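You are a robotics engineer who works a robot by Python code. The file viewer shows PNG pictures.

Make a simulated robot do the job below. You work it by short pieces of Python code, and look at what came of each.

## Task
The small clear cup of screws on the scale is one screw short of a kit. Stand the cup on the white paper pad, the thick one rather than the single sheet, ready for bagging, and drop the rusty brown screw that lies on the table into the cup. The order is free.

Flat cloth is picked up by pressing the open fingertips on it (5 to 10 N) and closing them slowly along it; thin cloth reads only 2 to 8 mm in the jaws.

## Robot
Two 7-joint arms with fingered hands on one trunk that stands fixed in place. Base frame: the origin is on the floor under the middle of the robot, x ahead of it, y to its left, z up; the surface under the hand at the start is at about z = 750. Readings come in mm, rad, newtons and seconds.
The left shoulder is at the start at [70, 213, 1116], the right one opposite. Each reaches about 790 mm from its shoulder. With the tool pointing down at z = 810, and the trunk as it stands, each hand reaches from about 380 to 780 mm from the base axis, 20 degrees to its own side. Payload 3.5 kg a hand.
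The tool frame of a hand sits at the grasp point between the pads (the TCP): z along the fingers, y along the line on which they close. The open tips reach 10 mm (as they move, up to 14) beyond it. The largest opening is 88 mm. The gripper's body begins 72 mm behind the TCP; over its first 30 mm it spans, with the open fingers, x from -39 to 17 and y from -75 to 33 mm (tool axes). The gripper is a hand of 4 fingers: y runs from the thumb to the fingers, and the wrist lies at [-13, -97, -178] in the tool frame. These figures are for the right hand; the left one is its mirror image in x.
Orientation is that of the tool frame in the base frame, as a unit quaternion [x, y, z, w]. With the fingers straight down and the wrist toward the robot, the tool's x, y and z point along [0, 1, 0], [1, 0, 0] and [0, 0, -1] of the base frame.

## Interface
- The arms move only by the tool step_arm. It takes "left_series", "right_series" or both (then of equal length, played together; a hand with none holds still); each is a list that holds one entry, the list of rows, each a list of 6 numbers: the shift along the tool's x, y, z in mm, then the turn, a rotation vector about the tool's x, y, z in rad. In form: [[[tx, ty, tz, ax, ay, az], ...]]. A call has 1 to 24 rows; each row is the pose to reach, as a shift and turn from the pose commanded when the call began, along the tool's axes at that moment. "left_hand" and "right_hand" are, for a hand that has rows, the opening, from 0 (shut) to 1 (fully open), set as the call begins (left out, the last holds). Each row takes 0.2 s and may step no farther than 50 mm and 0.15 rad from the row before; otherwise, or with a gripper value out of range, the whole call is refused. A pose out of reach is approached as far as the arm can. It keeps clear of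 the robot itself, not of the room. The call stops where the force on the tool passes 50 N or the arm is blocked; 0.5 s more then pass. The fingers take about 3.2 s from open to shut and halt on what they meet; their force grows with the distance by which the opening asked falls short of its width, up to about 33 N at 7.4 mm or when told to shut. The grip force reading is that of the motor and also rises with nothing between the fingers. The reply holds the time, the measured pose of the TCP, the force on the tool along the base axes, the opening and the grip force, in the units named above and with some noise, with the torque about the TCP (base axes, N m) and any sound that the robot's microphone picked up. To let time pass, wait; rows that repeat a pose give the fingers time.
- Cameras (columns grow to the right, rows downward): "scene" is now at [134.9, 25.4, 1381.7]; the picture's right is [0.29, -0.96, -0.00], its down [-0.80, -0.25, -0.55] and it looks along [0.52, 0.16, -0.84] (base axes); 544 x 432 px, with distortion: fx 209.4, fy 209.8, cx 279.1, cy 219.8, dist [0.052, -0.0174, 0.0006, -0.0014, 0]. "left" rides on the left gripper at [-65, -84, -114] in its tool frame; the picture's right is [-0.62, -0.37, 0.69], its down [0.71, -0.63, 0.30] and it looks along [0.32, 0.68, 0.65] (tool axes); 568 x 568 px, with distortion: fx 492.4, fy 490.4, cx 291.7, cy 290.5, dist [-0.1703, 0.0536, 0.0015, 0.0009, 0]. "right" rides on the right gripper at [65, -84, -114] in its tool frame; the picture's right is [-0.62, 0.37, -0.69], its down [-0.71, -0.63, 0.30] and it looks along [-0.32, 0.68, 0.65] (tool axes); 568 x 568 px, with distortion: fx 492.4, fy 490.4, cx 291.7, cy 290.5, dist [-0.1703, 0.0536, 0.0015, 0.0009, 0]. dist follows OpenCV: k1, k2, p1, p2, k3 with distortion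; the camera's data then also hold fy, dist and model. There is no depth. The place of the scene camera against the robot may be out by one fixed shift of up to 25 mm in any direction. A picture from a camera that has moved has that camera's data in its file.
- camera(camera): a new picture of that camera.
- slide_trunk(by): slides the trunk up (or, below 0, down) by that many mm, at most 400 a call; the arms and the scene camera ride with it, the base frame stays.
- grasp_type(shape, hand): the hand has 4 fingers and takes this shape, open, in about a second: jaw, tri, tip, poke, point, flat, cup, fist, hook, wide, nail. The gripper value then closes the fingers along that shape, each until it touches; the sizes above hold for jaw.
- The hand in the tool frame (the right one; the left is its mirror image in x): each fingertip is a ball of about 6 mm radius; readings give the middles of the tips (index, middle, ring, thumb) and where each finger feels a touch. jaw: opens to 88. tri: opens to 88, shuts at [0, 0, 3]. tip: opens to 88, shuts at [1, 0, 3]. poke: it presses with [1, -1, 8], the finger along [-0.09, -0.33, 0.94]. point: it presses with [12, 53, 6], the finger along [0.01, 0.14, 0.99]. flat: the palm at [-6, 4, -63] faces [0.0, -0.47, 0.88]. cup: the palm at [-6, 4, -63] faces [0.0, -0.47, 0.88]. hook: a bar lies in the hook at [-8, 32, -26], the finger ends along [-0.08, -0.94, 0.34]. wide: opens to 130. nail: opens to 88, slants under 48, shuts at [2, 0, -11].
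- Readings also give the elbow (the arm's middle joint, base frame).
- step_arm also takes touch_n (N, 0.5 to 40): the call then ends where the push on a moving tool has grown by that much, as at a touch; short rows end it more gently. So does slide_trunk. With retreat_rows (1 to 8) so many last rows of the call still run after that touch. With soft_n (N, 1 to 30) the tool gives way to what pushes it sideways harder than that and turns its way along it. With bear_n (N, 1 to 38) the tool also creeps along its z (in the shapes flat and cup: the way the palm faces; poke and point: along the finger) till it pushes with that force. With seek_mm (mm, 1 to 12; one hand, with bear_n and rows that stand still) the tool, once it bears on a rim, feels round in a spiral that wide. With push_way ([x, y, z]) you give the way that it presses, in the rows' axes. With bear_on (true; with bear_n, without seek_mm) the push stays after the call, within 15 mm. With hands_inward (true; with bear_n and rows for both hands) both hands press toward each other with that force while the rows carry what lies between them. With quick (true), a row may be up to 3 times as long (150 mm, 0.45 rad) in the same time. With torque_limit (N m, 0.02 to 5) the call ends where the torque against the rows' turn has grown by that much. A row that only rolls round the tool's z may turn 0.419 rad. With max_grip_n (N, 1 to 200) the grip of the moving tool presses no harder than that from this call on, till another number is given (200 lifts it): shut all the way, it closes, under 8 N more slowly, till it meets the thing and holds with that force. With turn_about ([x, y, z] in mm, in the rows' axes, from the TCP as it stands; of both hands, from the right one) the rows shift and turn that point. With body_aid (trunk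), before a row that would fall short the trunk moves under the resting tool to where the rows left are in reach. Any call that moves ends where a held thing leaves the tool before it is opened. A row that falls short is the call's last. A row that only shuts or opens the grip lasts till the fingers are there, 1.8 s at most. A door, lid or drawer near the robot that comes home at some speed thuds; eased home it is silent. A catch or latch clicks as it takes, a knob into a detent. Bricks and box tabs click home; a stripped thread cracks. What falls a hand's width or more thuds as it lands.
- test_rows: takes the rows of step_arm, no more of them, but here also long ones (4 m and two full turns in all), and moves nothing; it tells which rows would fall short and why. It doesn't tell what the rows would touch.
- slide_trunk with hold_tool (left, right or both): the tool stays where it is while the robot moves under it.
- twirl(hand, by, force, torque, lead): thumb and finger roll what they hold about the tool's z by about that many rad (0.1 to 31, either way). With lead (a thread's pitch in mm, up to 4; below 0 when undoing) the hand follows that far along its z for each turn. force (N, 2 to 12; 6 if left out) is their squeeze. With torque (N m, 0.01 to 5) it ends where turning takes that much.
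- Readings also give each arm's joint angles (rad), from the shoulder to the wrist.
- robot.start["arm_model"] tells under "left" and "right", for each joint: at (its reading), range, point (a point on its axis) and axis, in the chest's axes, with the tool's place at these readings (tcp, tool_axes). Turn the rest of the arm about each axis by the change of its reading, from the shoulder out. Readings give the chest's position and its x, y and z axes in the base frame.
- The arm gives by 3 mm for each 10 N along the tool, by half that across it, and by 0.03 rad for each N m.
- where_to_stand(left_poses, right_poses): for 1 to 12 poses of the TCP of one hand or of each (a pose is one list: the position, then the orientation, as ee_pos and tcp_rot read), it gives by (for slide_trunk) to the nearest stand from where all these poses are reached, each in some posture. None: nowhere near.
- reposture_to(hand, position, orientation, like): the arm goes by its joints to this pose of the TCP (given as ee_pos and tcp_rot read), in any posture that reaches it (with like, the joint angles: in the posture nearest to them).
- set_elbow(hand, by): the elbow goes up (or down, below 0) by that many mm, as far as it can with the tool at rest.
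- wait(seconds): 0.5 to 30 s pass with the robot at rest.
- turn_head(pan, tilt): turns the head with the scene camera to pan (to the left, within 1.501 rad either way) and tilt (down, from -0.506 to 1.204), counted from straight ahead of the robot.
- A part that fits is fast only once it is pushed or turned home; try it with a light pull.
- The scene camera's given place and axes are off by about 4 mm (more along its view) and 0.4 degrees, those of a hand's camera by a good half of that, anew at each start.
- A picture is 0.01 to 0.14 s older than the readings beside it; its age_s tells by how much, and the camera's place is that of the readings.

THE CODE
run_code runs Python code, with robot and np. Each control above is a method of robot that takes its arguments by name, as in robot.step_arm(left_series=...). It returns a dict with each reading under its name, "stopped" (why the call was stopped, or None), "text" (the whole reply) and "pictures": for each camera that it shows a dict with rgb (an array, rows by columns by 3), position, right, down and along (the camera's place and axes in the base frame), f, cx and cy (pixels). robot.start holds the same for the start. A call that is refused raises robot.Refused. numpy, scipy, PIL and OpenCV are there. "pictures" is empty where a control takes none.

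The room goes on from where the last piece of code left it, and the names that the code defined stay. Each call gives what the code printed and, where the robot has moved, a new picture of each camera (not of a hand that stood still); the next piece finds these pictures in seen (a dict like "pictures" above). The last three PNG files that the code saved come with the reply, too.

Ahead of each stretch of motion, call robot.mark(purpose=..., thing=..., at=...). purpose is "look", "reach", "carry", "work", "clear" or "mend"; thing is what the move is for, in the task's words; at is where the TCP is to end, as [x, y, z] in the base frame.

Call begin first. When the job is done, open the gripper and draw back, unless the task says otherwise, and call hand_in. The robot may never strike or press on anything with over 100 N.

Request:
begin()

```text
The code runs in /workdir/runs/start0.
time_s: 0.0
left_ee_pos: [521.1, 212.6, 1071.7]
left_tcp_rot: [0.707, 0.707, 0.0, 0.0]
left_force: [0.1, -0.4, -0.9]
left_moment: [0.04, 0.01, 0.0]
left_grip_width: 87.6
left_grip_force: 0.0
left_shape: jaw
left_fingertips: [[-5.3, 48.9, 1.7], [9.3, 49.9, 3.0], [23.2, 49.8, -0.3], [-0.6, -49.5, 1.2]]
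left_joint angles: [2.772, 0.51, 0.555, 1.927, 0.754, -0.227, -0.311]
left_elbow: [189.8, 343.1, 1354.1]
right_ee_pos: [531.5, -140.5, 1024.4]
right_tcp_rot: [0.708, 0.707, 0.0, 0.0]
right_force: [0.0, 0.2, 0.3]
right_moment: [0.04, -0.03, 0.0]
right_grip_width: 87.6
right_grip_force: 0.1
right_shape: jaw
right_fingertips: [[5.4, 48.7, 1.8], [-9.0, 49.5, 2.9], [-23.0, 49.3, 0.5], [-0.2, -50.0, 0.5]]
right_joint angles: [2.623, 0.309, 0.621, 1.93, 0.689, -0.113, -0.091]
right_elbow: [231.5, -285.5, 1351.6]
trunk travel left (down, up): [-679.0, 161.0]
chest position: [2.8, 0.3, 1115.6]
chest axes: [[1.0, -0.0002, -0.0029], [0.0002, 1.0, -0.0003], [0.0029, 0.0003, 1.0]]
head pan, tilt: [0.298, 0.991]
at 0 s; pictures: scene, right, left
```

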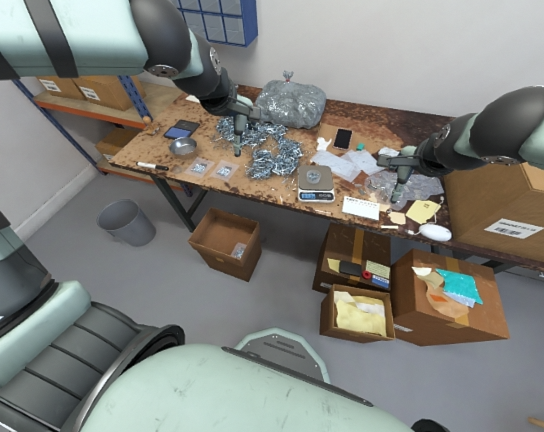

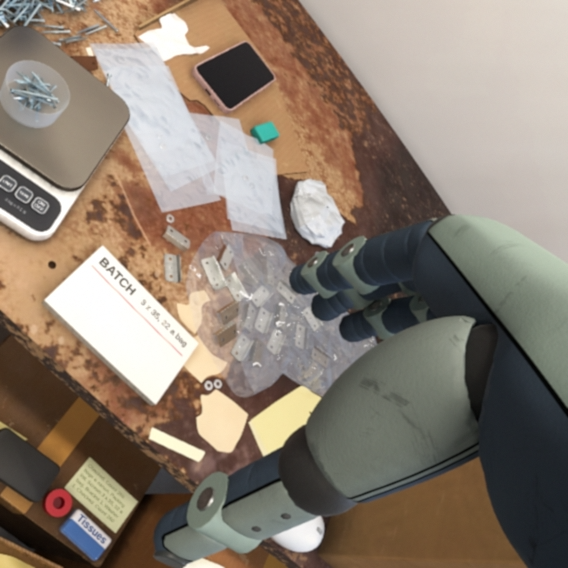

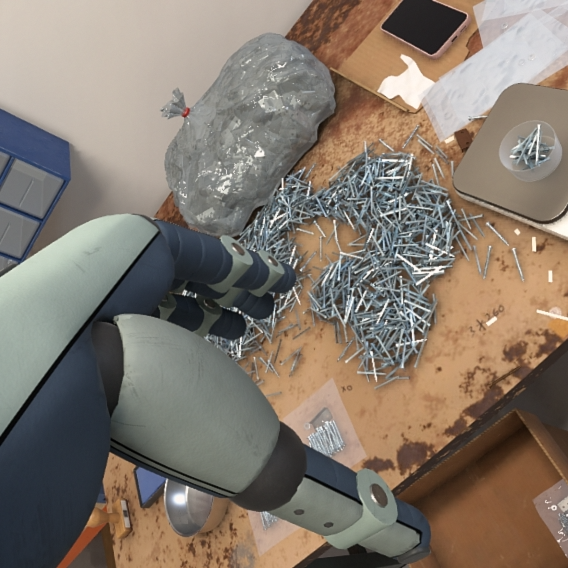

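```python
from PIL import Image
import cv2
P=robot.start['pictures']
for k,v in P.items():
    print(k,{a:b for a,b in v.items() if a!='rgb'})
print([k for k in robot.start])
def crop(p,box,s,name):
    im=Image.fromarray(p['rgb']).crop(box)
    im=im.resize((int(im.width*s),int(im.height*s)),Image.BICUBIC); im.save(name)
crop(P['scene'],(230,100,470,260),5,'a.png')
crop(P['right'],(0,0,568,568),2,'b.png')
crop(P['left'],(0,0,568,568),2,'c.png')
print(robot.start['arm_model'])
```

```text
scene {'position': array([ 134.9,   25.4, 1381.7]), 'right': array([ 2.940e-01, -9.558e-01, -5.000e-04]), 'down': array([-0.801 , -0.2461, -0.5458]), 'along': array([ 0.5216,  0.1609, -0.8379]), 'f': 209.4, 'cx': 279.1, 'cy': 219.8, 'fy': 209.8, 'dist': array([ 0.052 , -0.0174,  0.0006, -0.0014,  0.    ]), 'model': 'radial', 'age_s': 0.089}
right {'position': array([ 446.9,  -72.9, 1136.9]), 'right': array([ 0.369 , -0.6193,  0.693 ]), 'down': array([-0.6303, -0.7147, -0.3031]), 'along': array([ 0.683 , -0.3249, -0.6541]), 'f': 492.4, 'cx': 291.7, 'cy': 290.5, 'fy': 490.4, 'dist': array([-0.1703,  0.0536,  0.0015,  0.0009,  0.    ]), 'model': 'radial', 'age_s': 0.097}
left {'position': array([ 438.2,  147.7, 1186. ]), 'right': array([-0.3697, -0.6191, -0.6928]), 'down': array([-0.6303,  0.715 , -0.3025]), 'along': array([ 0.6827,  0.3248, -0.6545]), 'f': 492.4, 'cx': 291.7, 'cy': 290.5, 'fy': 490.4, 'dist': array([-0.1703,  0.0536,  0.0015,  0.0009,  0.    ]), 'model': 'radial', 'age_s': 0.085}
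['stopped', 'text', 'time_s', 'left_ee_pos', 'left_tcp_rot', 'left_force', 'left_moment', 'left_grip_width', 'left_grip_force', 'left_shape', 'left_fingertips', 'left_joint angles', 'left_elbow', 'right_ee_pos', 'right_tcp_rot', 'right_force', 'right_moment', 'right_grip_width', 'right_grip_force', 'right_shape', 'right_fingertips', 'right_joint angles', 'right_elbow', 'trunk travel left (down, up)', 'chest position', 'chest axes', 'head pan, tilt', 'pictures', 'arm_model']
{'left': {'at': [2.77193, 0.50999, 0.55536, 1.92737, 0.75381, -0.22637, -0.30997], 'range': [[-1.15192, 2.96706], [-0.40143, 2.56563], [-2.56563, 2.56563], [0.03491, 2.51327], [-1.46608, 1.46608], [-2.00713, 2.00713], [-3.00197, 3.00197]], 'point': [[66.8, 145.0, 0.4], [66.8, 212.5, 0.4], [94.5, 255.7, 72.6], [184.7, 343.2, 239.0], [361.8, 218.5, 184.0], [416.8, 223.5, 137.4], [450.1, 223.5, 93.6]], 'axis': [[0.0, -1.0, -0.0003], [-0.9335, -0.0001, 0.3585], [-0.3129, -0.488, -0.8149], [0.3435, 0.7417, -0.5761], [0.6023, 0.2967, 0.7411], [0.2428, -0.9525, 0.184], [-0.6058, -0.0007, 0.7956]], 'slides': [False, False, False, False, False, False, False], 'tcp': [514.6, 211.0, -40.0], 'tool_axes': [[-0.0002, 1.0, 0.0008], [1.0, 0.0001, 0.0051], [0.0051, 0.0008, -1.0]]}, 'right': {'at': [2.62393, 0.30927, 0.62134, 1.92964, 0.68993, -0.11414, -0.09076], 'range': [[-1.15192, 2.96706], [-0.40143, 2.56563], [-2.56563, 2.56563], [0.03491, 2.51327], [-1.46608, 1.46608], [-2.00713, 2.00713], [-3.00197, 3.00197]], 'point': [[66.8, -145.8, 0.3], [66.8, -213.3, 0.3], [108.3, -240.2, 73.7], [228.2, -287.1, 237.8], [377.4, -150.9, 142.2], [427.4, -151.7, 90.0], [460.7, -151.6, 46.3]], 'axis': [[0.0, -1.0, -0.0003], [0.8704, 0.0002, -0.4924], [0.469, -0.3046, 0.829], [-0.3849, 0.7743, 0.5023], [-0.7183, 0.0905, -0.6899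], [-0.0721, -0.9959, -0.0555], [0.6058, 0.0005, -0.7957]], 'slides': [False, False, False, False, False, False, False], 'tcp': [525.2, -138.9, -87.3], 'tool_axes': [[0.0, 1.0, 0.0006], [1.0, 0.0, 0.0049], [0.0049, 0.0006, -1.0]]}}
at 0 s; pictures: a.png, b.png, c.png
```

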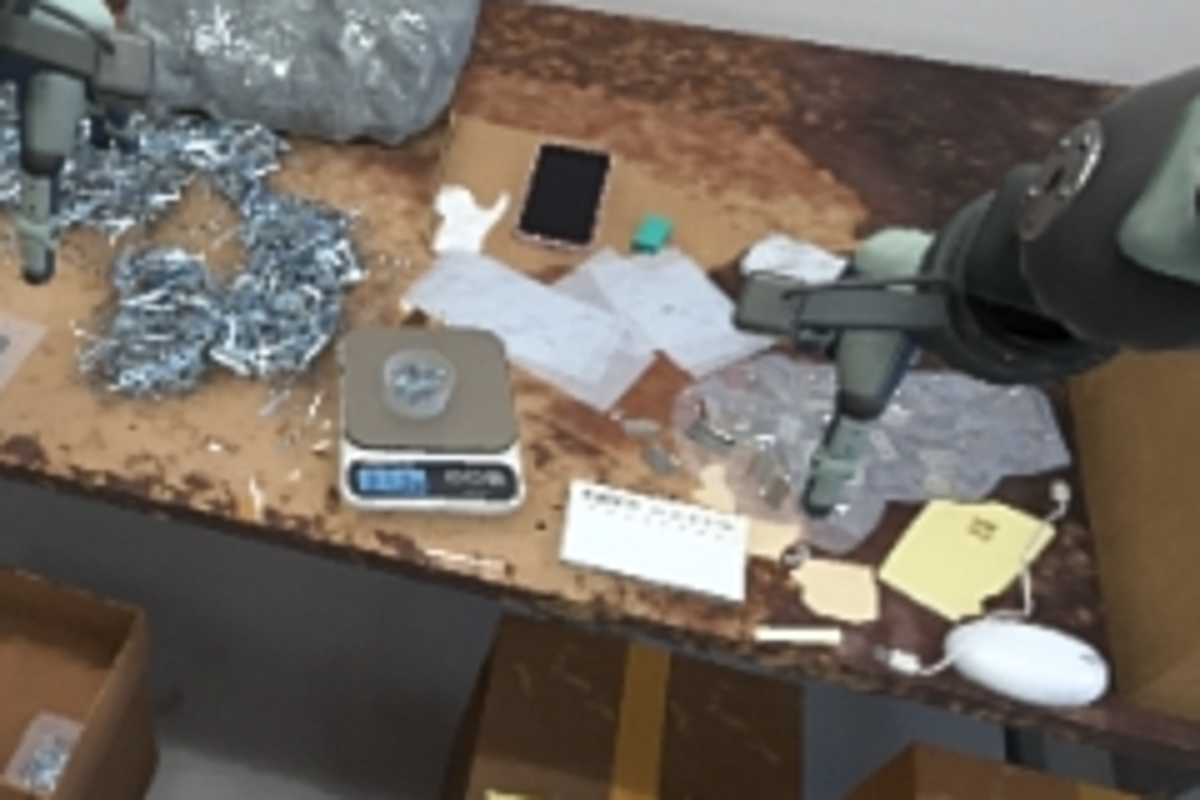

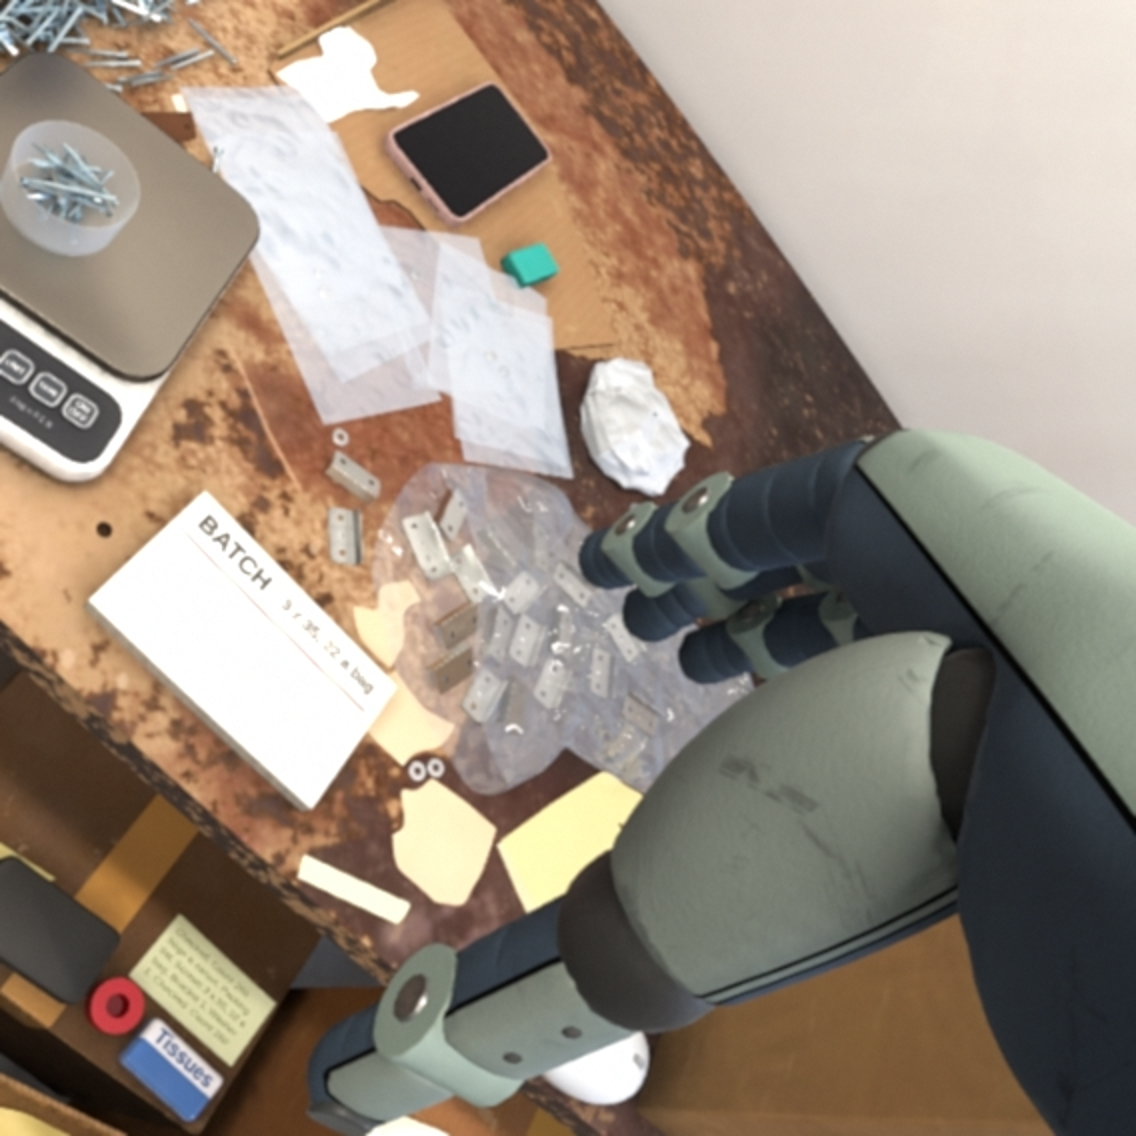

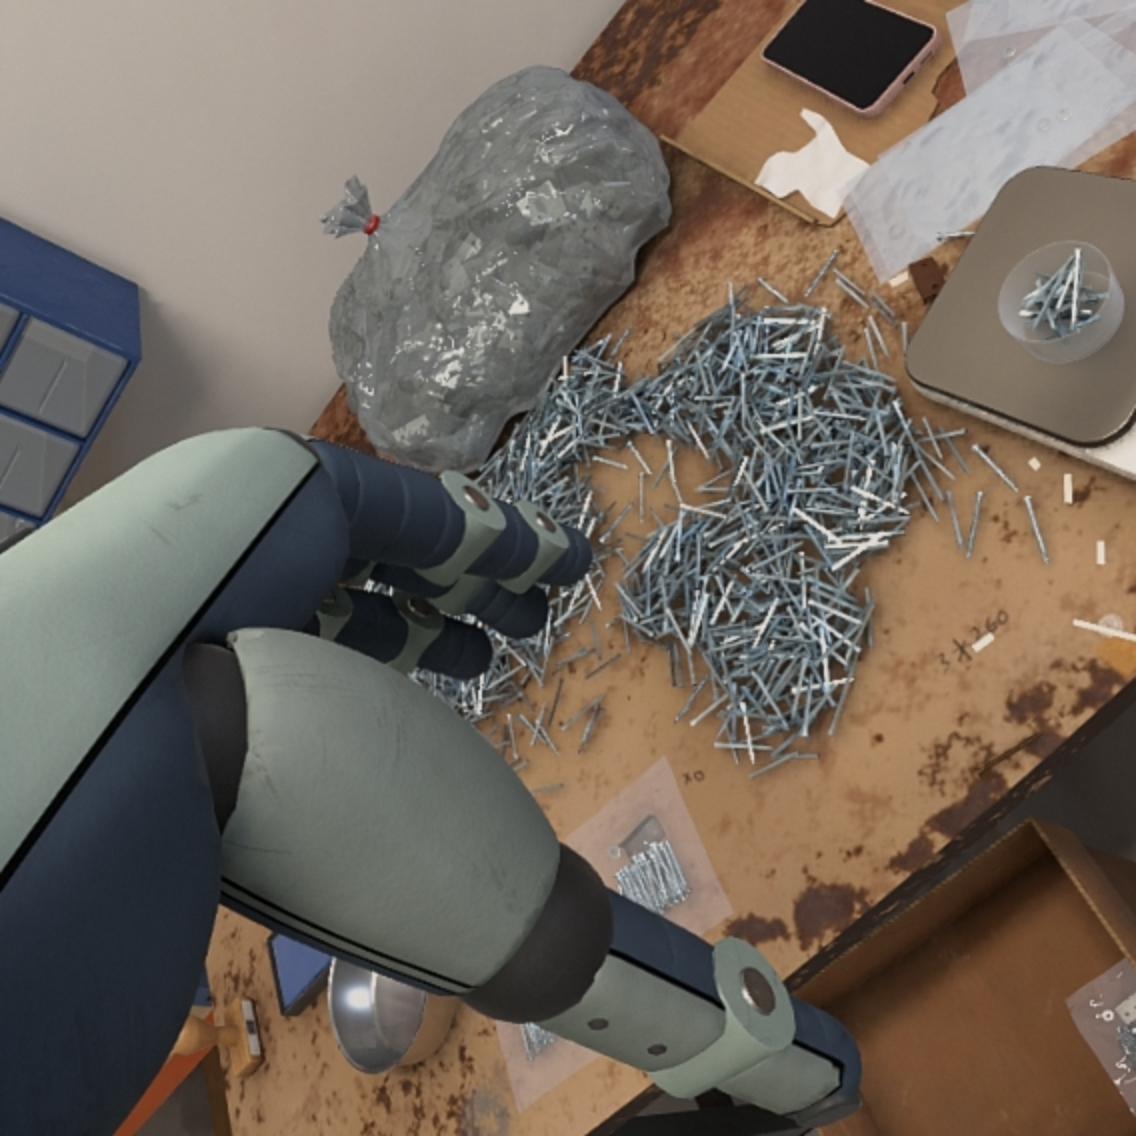

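```python
def shot(cam,n=4):
    ps=[robot.camera(camera=cam)['pictures'][cam] for i in range(n)]
    p=dict(ps[-1]); p['rgb']=np.clip(np.mean([q['rgb'].astype(float) for q in ps],0)+.5,0,255).astype(np.uint8)
    for k in ['position','right','down','along']:
        p[k]=np.mean([q[k] for q in ps],0)
    return p
S0=shot('scene',6);L0=shot('left',4);R0=shot('right',4)
crop(S0,(100,70,320,220),6,'a.png')
crop(L0,(400,90,568,370),5,'b.png')
crop(R0,(0,0,240,280),5,'c.png')
```

```text
at 0 s; pictures: a.png, b.png, c.png
```

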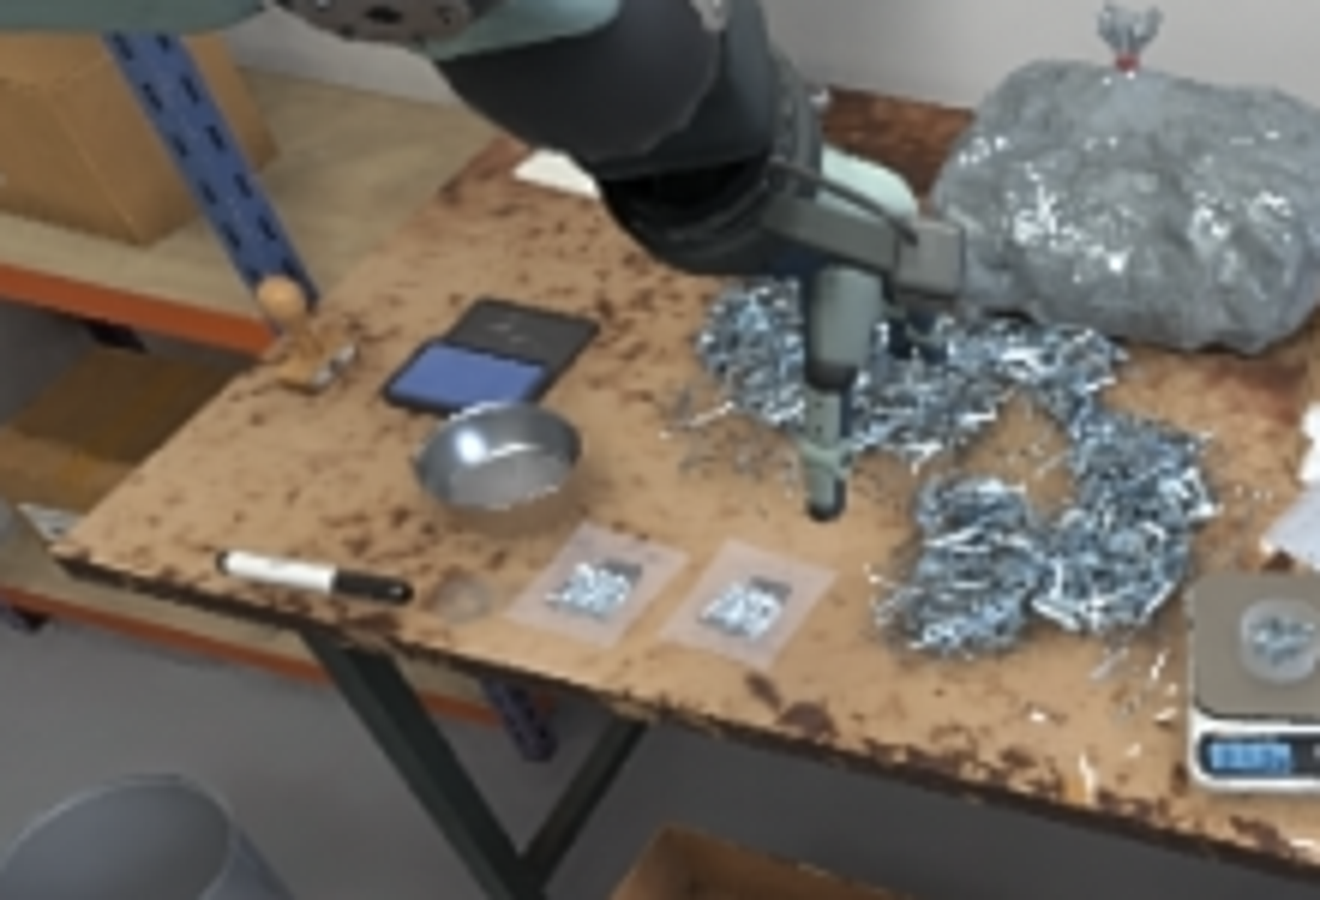

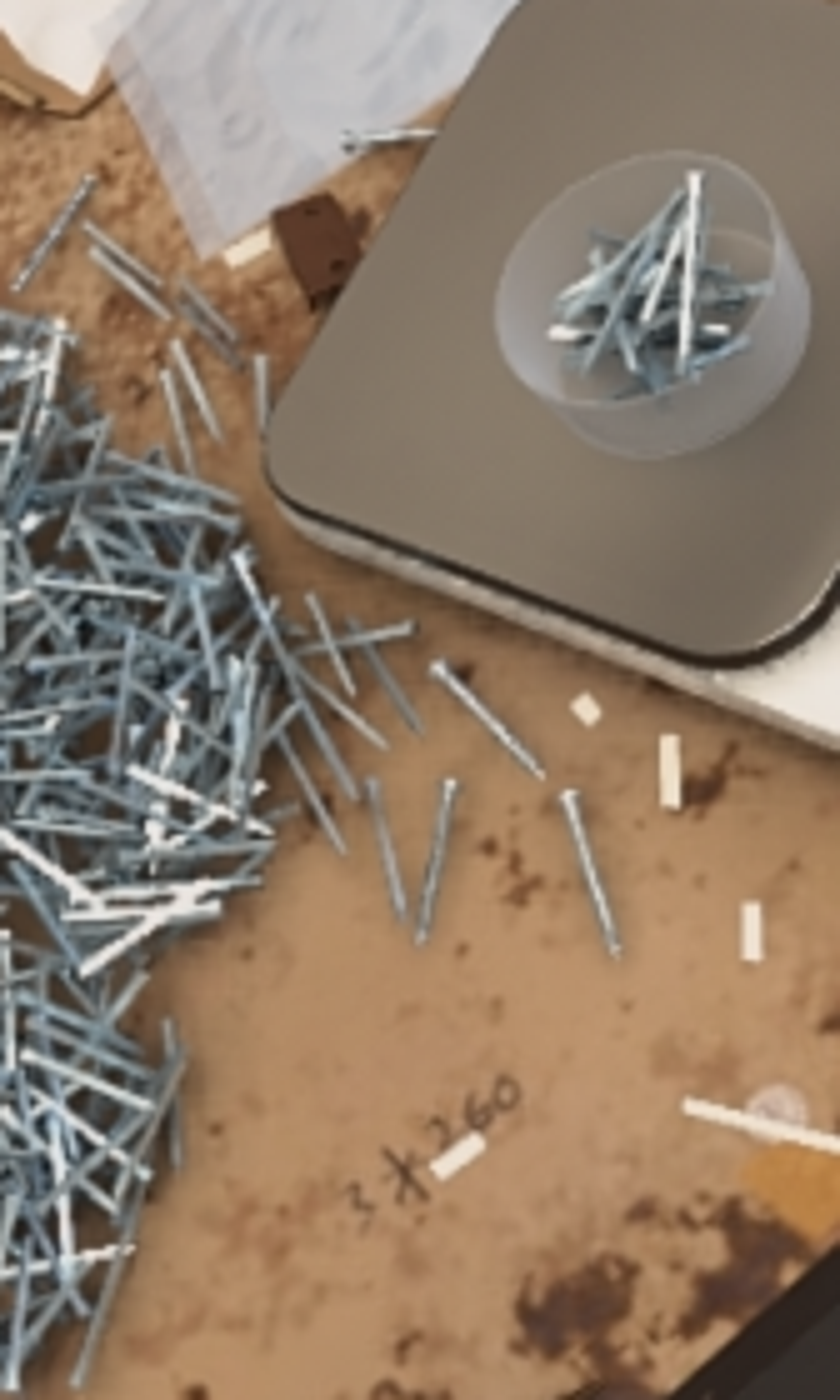

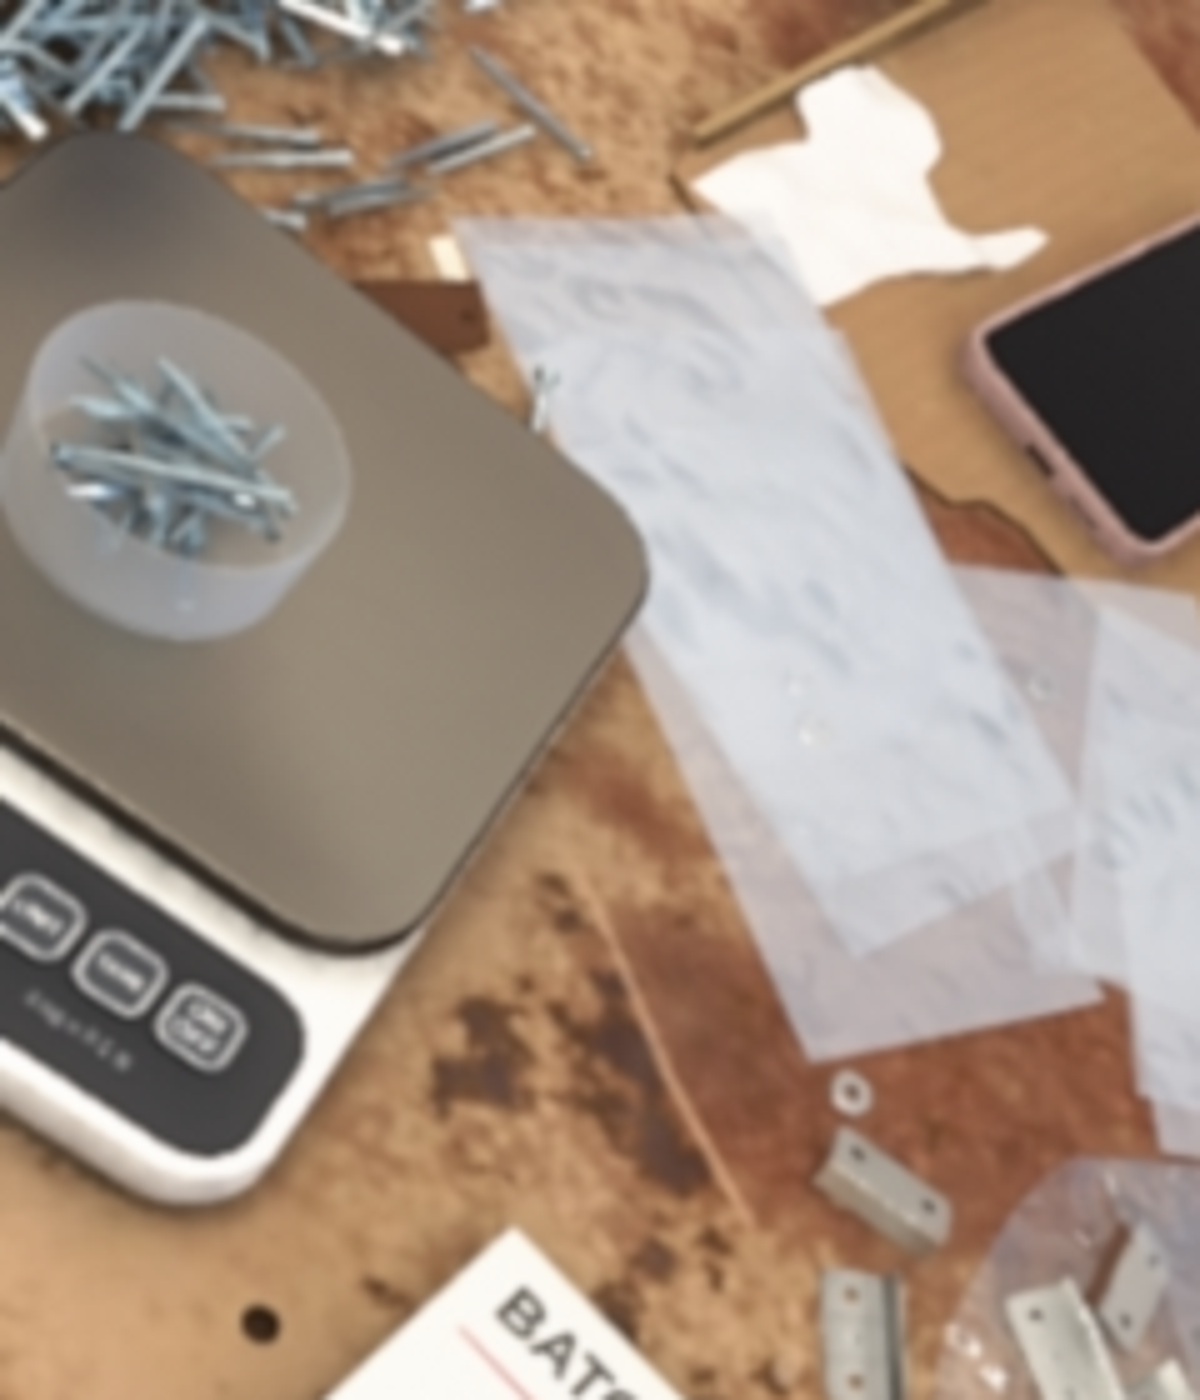

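```python
from scipy.spatial.transform import Rotation as Rot
def KM(p): return np.array([[p['f'],0,p['cx']],[0,p['fy'],p['cy']],[0,0,1.]])
def RM(p): return np.stack([p['right'],p['down'],p['along']],0)
def ray(p,uv):
    n=cv2.undistortPointsIter(np.array([[uv]],float),KM(p),np.array(p['dist'],float),None,None,(3,100,1e-9))[0,0]
    d=RM(p).T@np.array([n[0],n[1],1]); return d/np.linalg.norm(d)
def onz(p,uv,z):
    d=ray(p,uv); o=np.array(p['position']); return o+d*(z-o[2])/d[2]
def proj(p,X):
    X=np.asarray(X,float).reshape(-1,3); c=(X-p['position'])@RM(p).T
    x=c[:,0]/c[:,2];y=c[:,1]/c[:,2];r2=x*x+y*y;k1,k2,p1,p2,k3=p['dist']
    f=1+k1*r2+k2*r2*r2+k3*r2**3
    xd=x*f+2*p1*x*y+p2*(r2+2*x*x); yd=y*f+p1*(r2+2*y*y)+2*p2*x*y
    uv=np.stack([xd*p['f']+p['cx'],yd*p['fy']+p['cy']],1)
    uv[(c[:,2]<=0)|(r2>3.2)]=-1000
    return uv
def tri(obs):
    A=np.zeros((3,3));b=np.zeros(3)
    for p,uv in obs:
        d=ray(p,uv);M=np.eye(3)-np.outer(d,d);A+=M;b+=M@p['position']
    X=np.linalg.solve(A,b)
    return X,[np.round(proj(p,X)[0]-uv,1) for p,uv in obs]
def ortho(p,xr,yr,z,s,name=None,grid=50):
    xs=np.arange(xr[1],xr[0],-1/s);ys=np.arange(yr[1],yr[0],-1/s)
    Y,X=np.meshgrid(ys,xs)
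    uv=proj(p,np.stack([X,Y,np.full_like(X,z)],-1)).reshape(X.shape+(2,)).astype(np.float32)
    im=cv2.remap(p['rgb'],uv[...,0],uv[...,1],cv2.INTER_CUBIC)
    if grid:
        for x in range(int(np.ceil(xr[0]/grid))*grid,int(xr[1]),grid):
            r=int((xr[1]-x)*s);cv2.line(im,(0,r),(12,r),(255,255,0),1);cv2.putText(im,str(x),(14,r+4),0,.4,(255,255,0),1)
        for y in range(int(np.ceil(yr[0]/grid))*grid,int(yr[1]),grid):
            c=int((yr[1]-y)*s);cv2.line(im,(c,0),(c,12),(255,255,0),1);cv2.putText(im,str(y),(c-12,24),0,.4,(255,255,0),1)
    if name: Image.fromarray(im).save(name)
    return im
ortho(S0,(380,1000),(-450,800),750,1.2,'a.png')
ortho(L0,(380,900),(-50,650),750,2,'b.png')
ortho(R0,(380,900),(-450,200),750,2,'c.png')
```

```text
at 0 s; pictures: a.png, b.png, c.png
```

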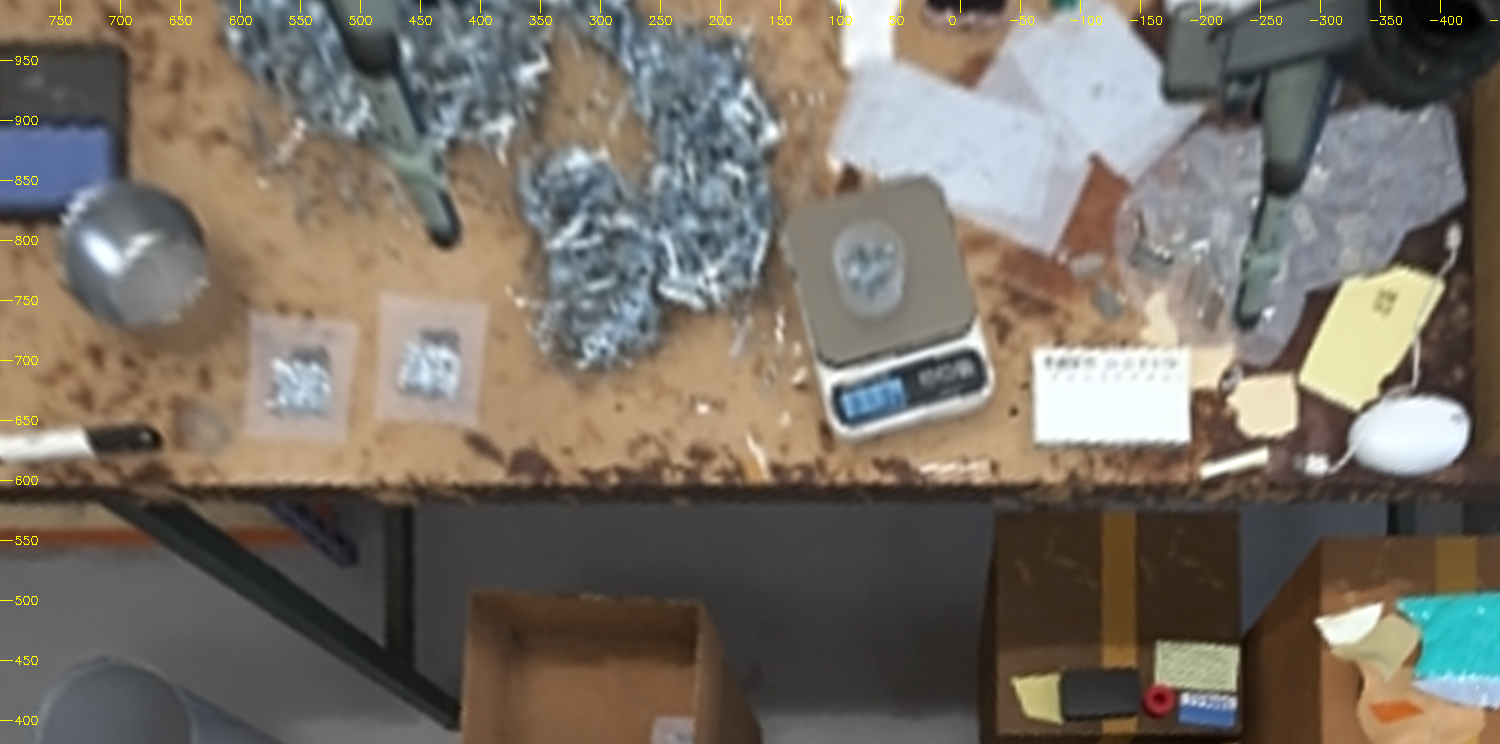

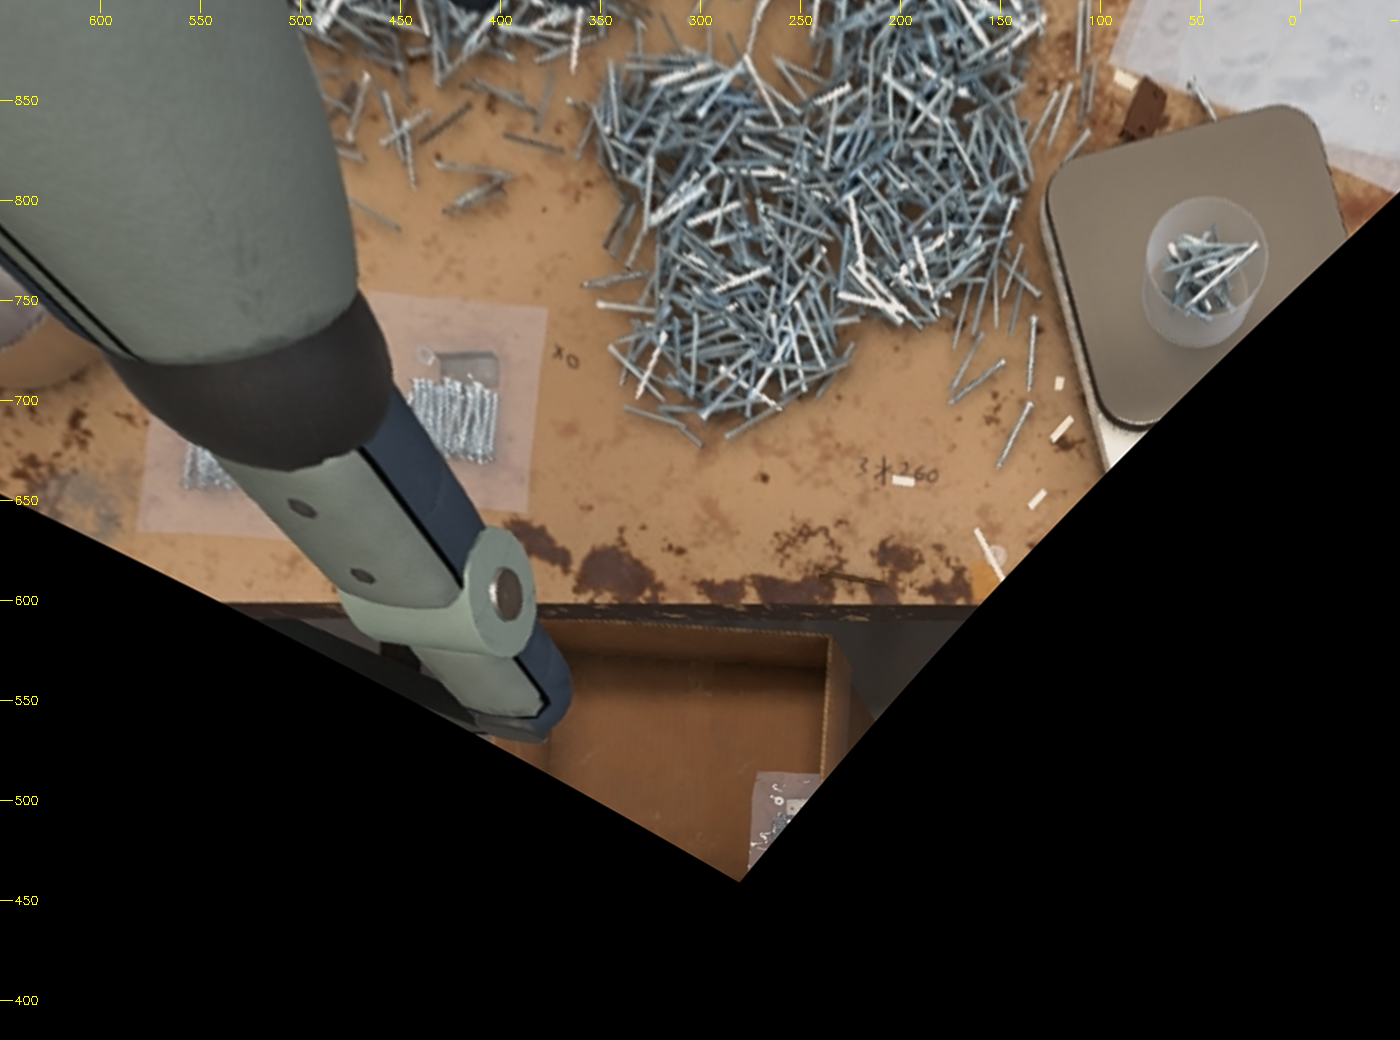

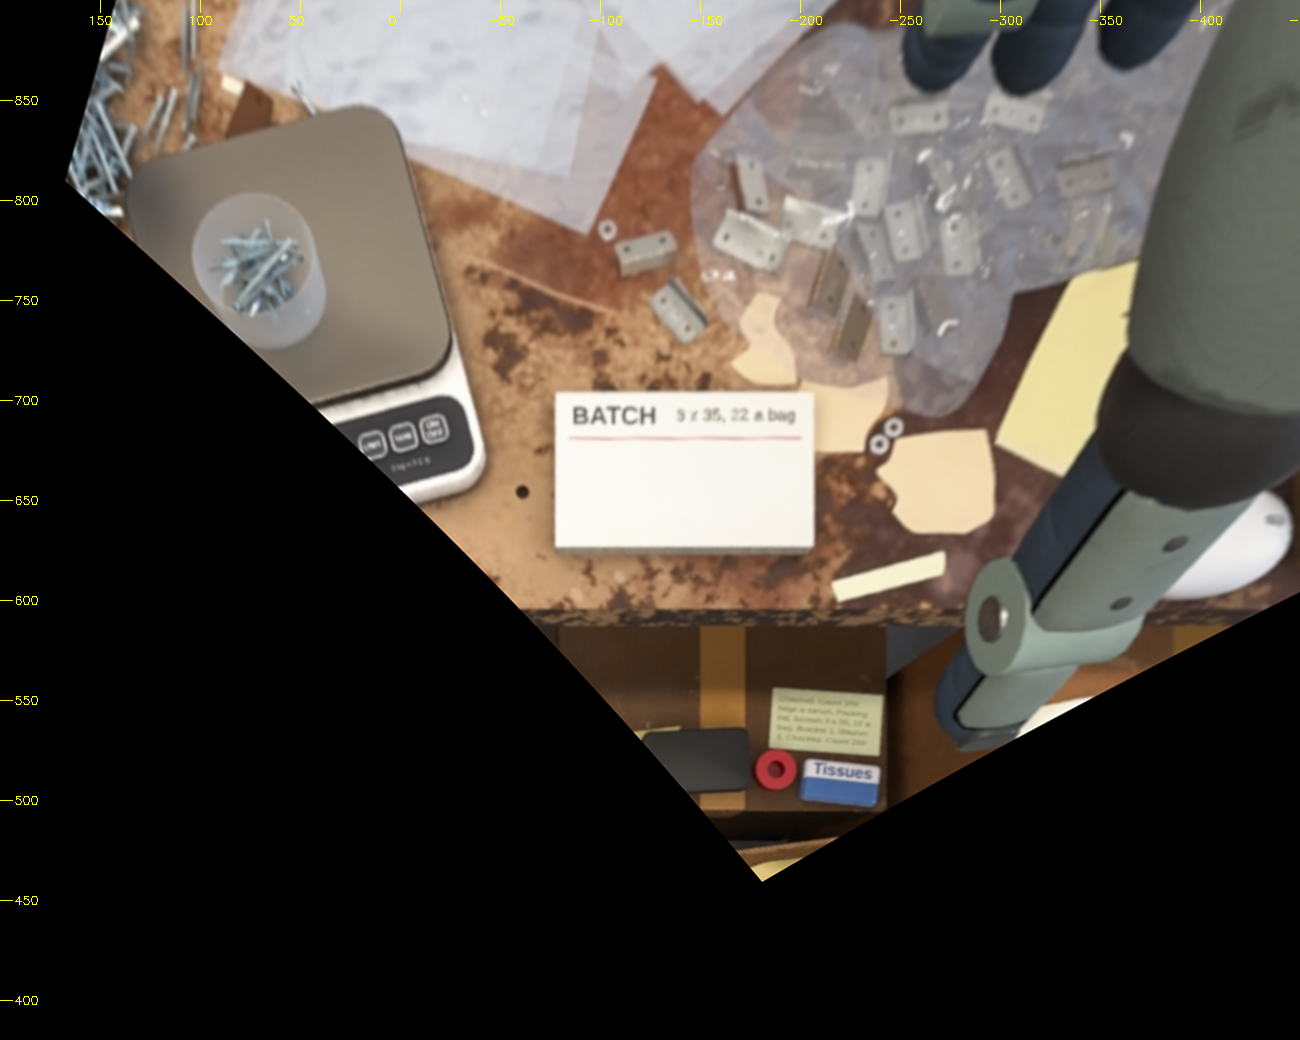

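```python
L0=shot('left',10)
crop(L0,(440,340,560,450),10,'a.png')
ortho(L0,(580,680),(150,300),750,8,'b.png',grid=10)
crop(L0,(230,300,400,420),7,'c.png')
```

```text
at 0 s; pictures: a.png, b.png, c.png
```

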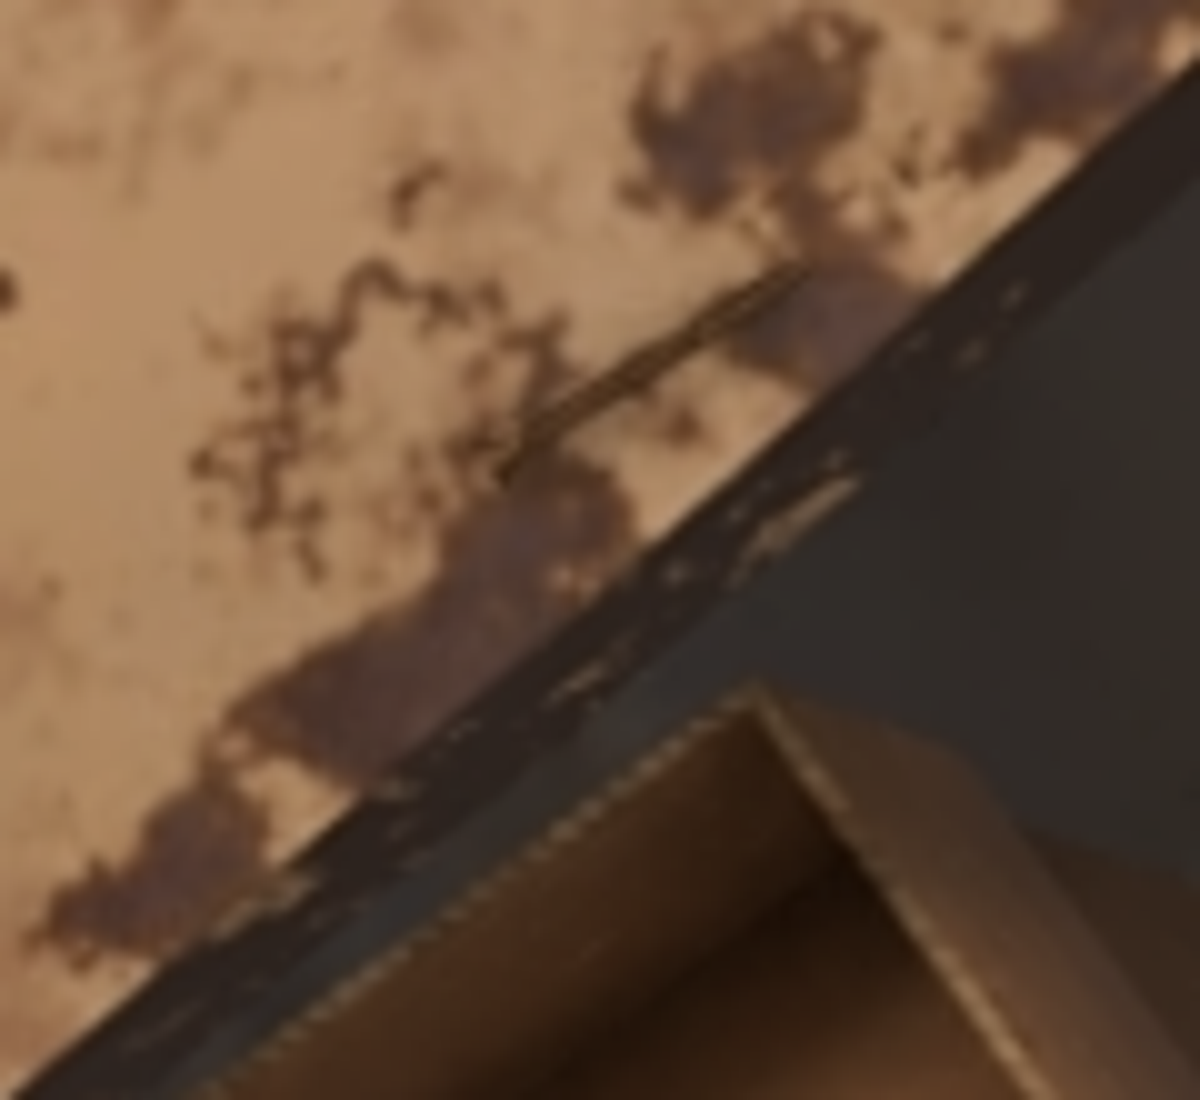

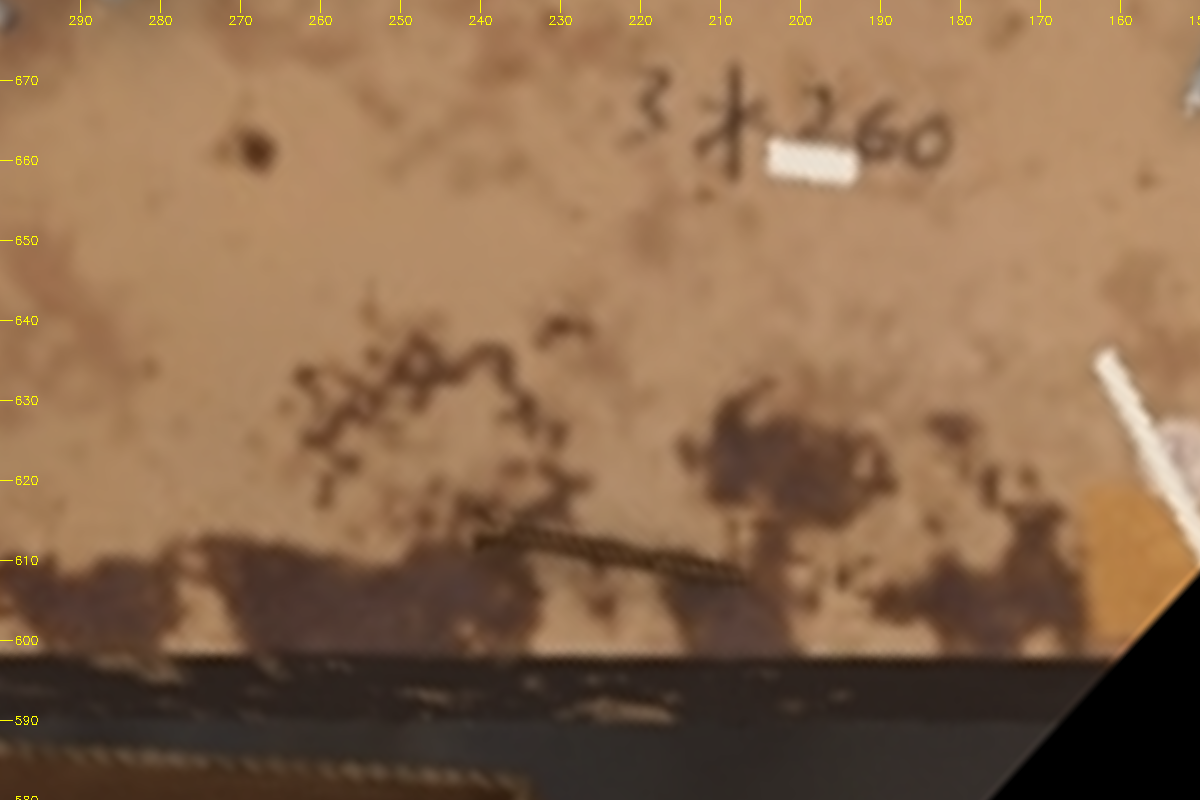

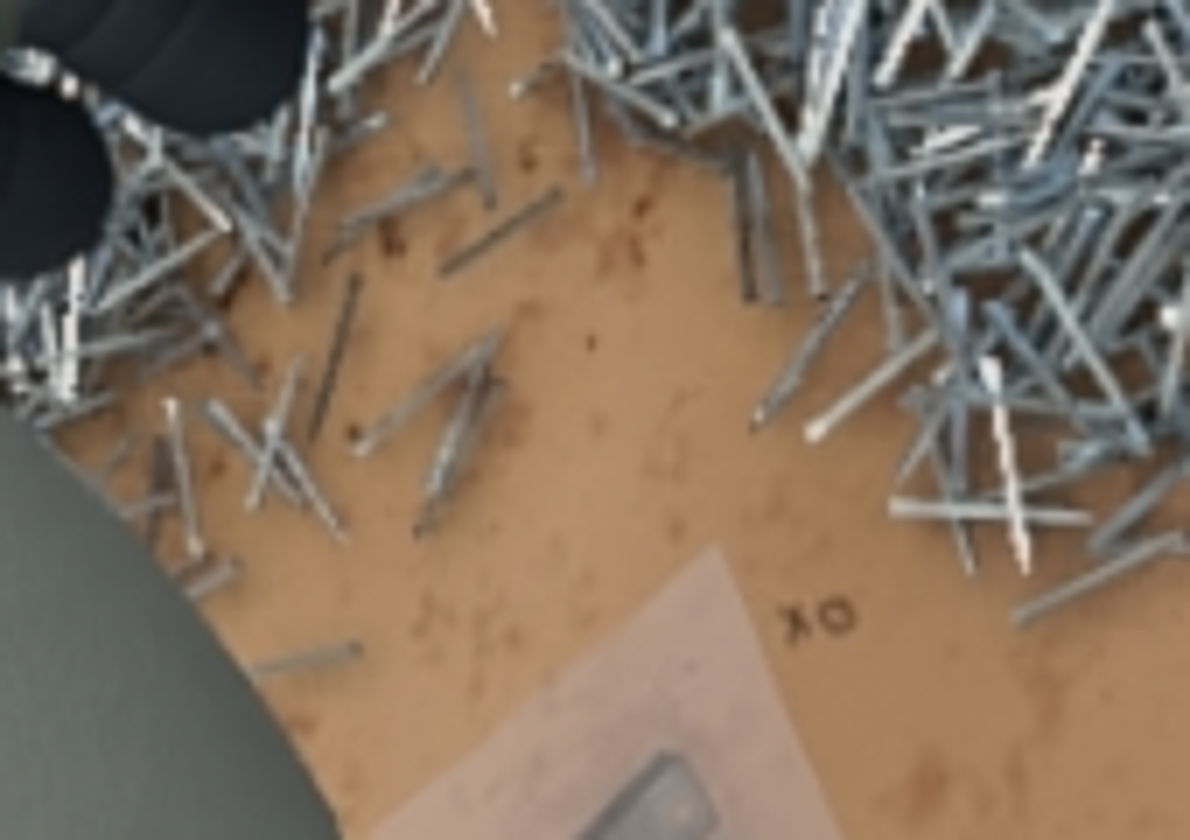

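```python
from scipy.optimize import least_squares
def un(pts,x0,y0,s): return [(x0+(u+.5)/s-.5,y0+(v+.5)/s-.5) for u,v in pts]
def fitc(obs,x0):
    def f(x):
        return [np.linalg.norm(onz(p,uv,x[2])[:2]-x[:2])-x[3] for p,pts in obs for uv in pts]
    r=least_squares(f,x0); return r.x.round(1),np.round(r.fun,1)
rimL=un([(497,310),(520,240),(580,180),(680,151),(740,170),(775,240),(765,310),(710,370),(640,400),(570,403),(520,370)],400,90,5)
rimR=un([(30,380),(60,325),(140,300),(230,320),(310,385),(350,470),(330,540),(260,570)],0,0,5)
print(fitc([(L0,rimL),(R0,rimR)],[730,50,810,27]))
bL=un([(810,310),(790,372),(720,440),(650,458),(590,440),(730,230)],400,90,5)
bR=un([(190,640),(260,615),(100,615),(20,545),(0,480)],0,0,5)
print(fitc([(L0,bL),(R0,bR)],[730,50,780,27]))
# table features
print(tri([(L0,un([(203,262)],400,90,5)[0]),(R0,un([(452,218)],0,0,5)[0])]))
print(tri([(L0,un([(348,142)],400,90,5)[0]),(R0,un([(545,378)],0,0,5)[0])]))
print(tri([(L0,un([(224,252)],400,90,5)[0]),(R0,un([(430,238)],0,0,5)[0])]))
print(tri([(L0,un([(92,178)],400,90,5)[0]),(R0,un([(588,158)],0,0,5)[0])]))
for z in (750,755,760):
    print([onz(R0,uv,z).round(1) for uv in un([(205,491),(398,687),(312,808),(89,600)],0,0,2)])
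crop(R0,(30,230,220,420),6,'a.png')
crop(L0,(485,105,568,195),12,'b.png')
crop(R0,(0,50,85,135),12,'c.png')
```

```text
(array([736.9,  56.7, 794.7,  26.9]), array([ 0.4,  0.6,  0.9,  0.6, -0. , -1.2,  0.1, -0.1, -0.6, -0. , -0.4,
        1.1,  0.4, -0.4, -0.4, -1.2, -0.6,  0.3,  0.4]))
(array([737.2,  56.8, 770.2,  25.1]), array([-0.4, -1.4, -0.8, -0.3, -0.2,  0.1,  0.6, -0.2,  0.5,  1.1,  0.9]))
(array([875.84254673,  95.27448197, 741.94010579]), [array([0.1, 0.1]), array([ 0.2, -0.1])])
(array([862.9228481,  53.6743086, 744.4732259]), [array([0.5, 0.5]), array([ 0.6, -0.4])])
(array([864.71688859,  91.55084322, 746.77431171]), [array([1.5, 1.6]), array([ 2. , -1.4])])
(array([921.93982495,  94.835767  , 744.56897079]), [array([0.4, 0.4]), array([ 0.5, -0.3])])
[array([703.6, -77.9, 750. ]), array([ 704.1, -207.3,  750. ]), array([ 627.5, -206.7,  750. ]), array([627. , -77.8, 750. ])]
[array([700.3, -77.9, 755. ]), array([ 700.8, -205.6,  755. ]), array([ 625.2, -205. ,  755. ]), array([624.6, -77.7, 755. ])]
[array([697. , -77.8, 760. ]), array([ 697.5, -203.8,  760. ]), array([ 622.9, -203.2,  760. ]), array([622.3, -77.7, 760. ])]
at 0 s; pictures: a.png, b.png, c.png
```

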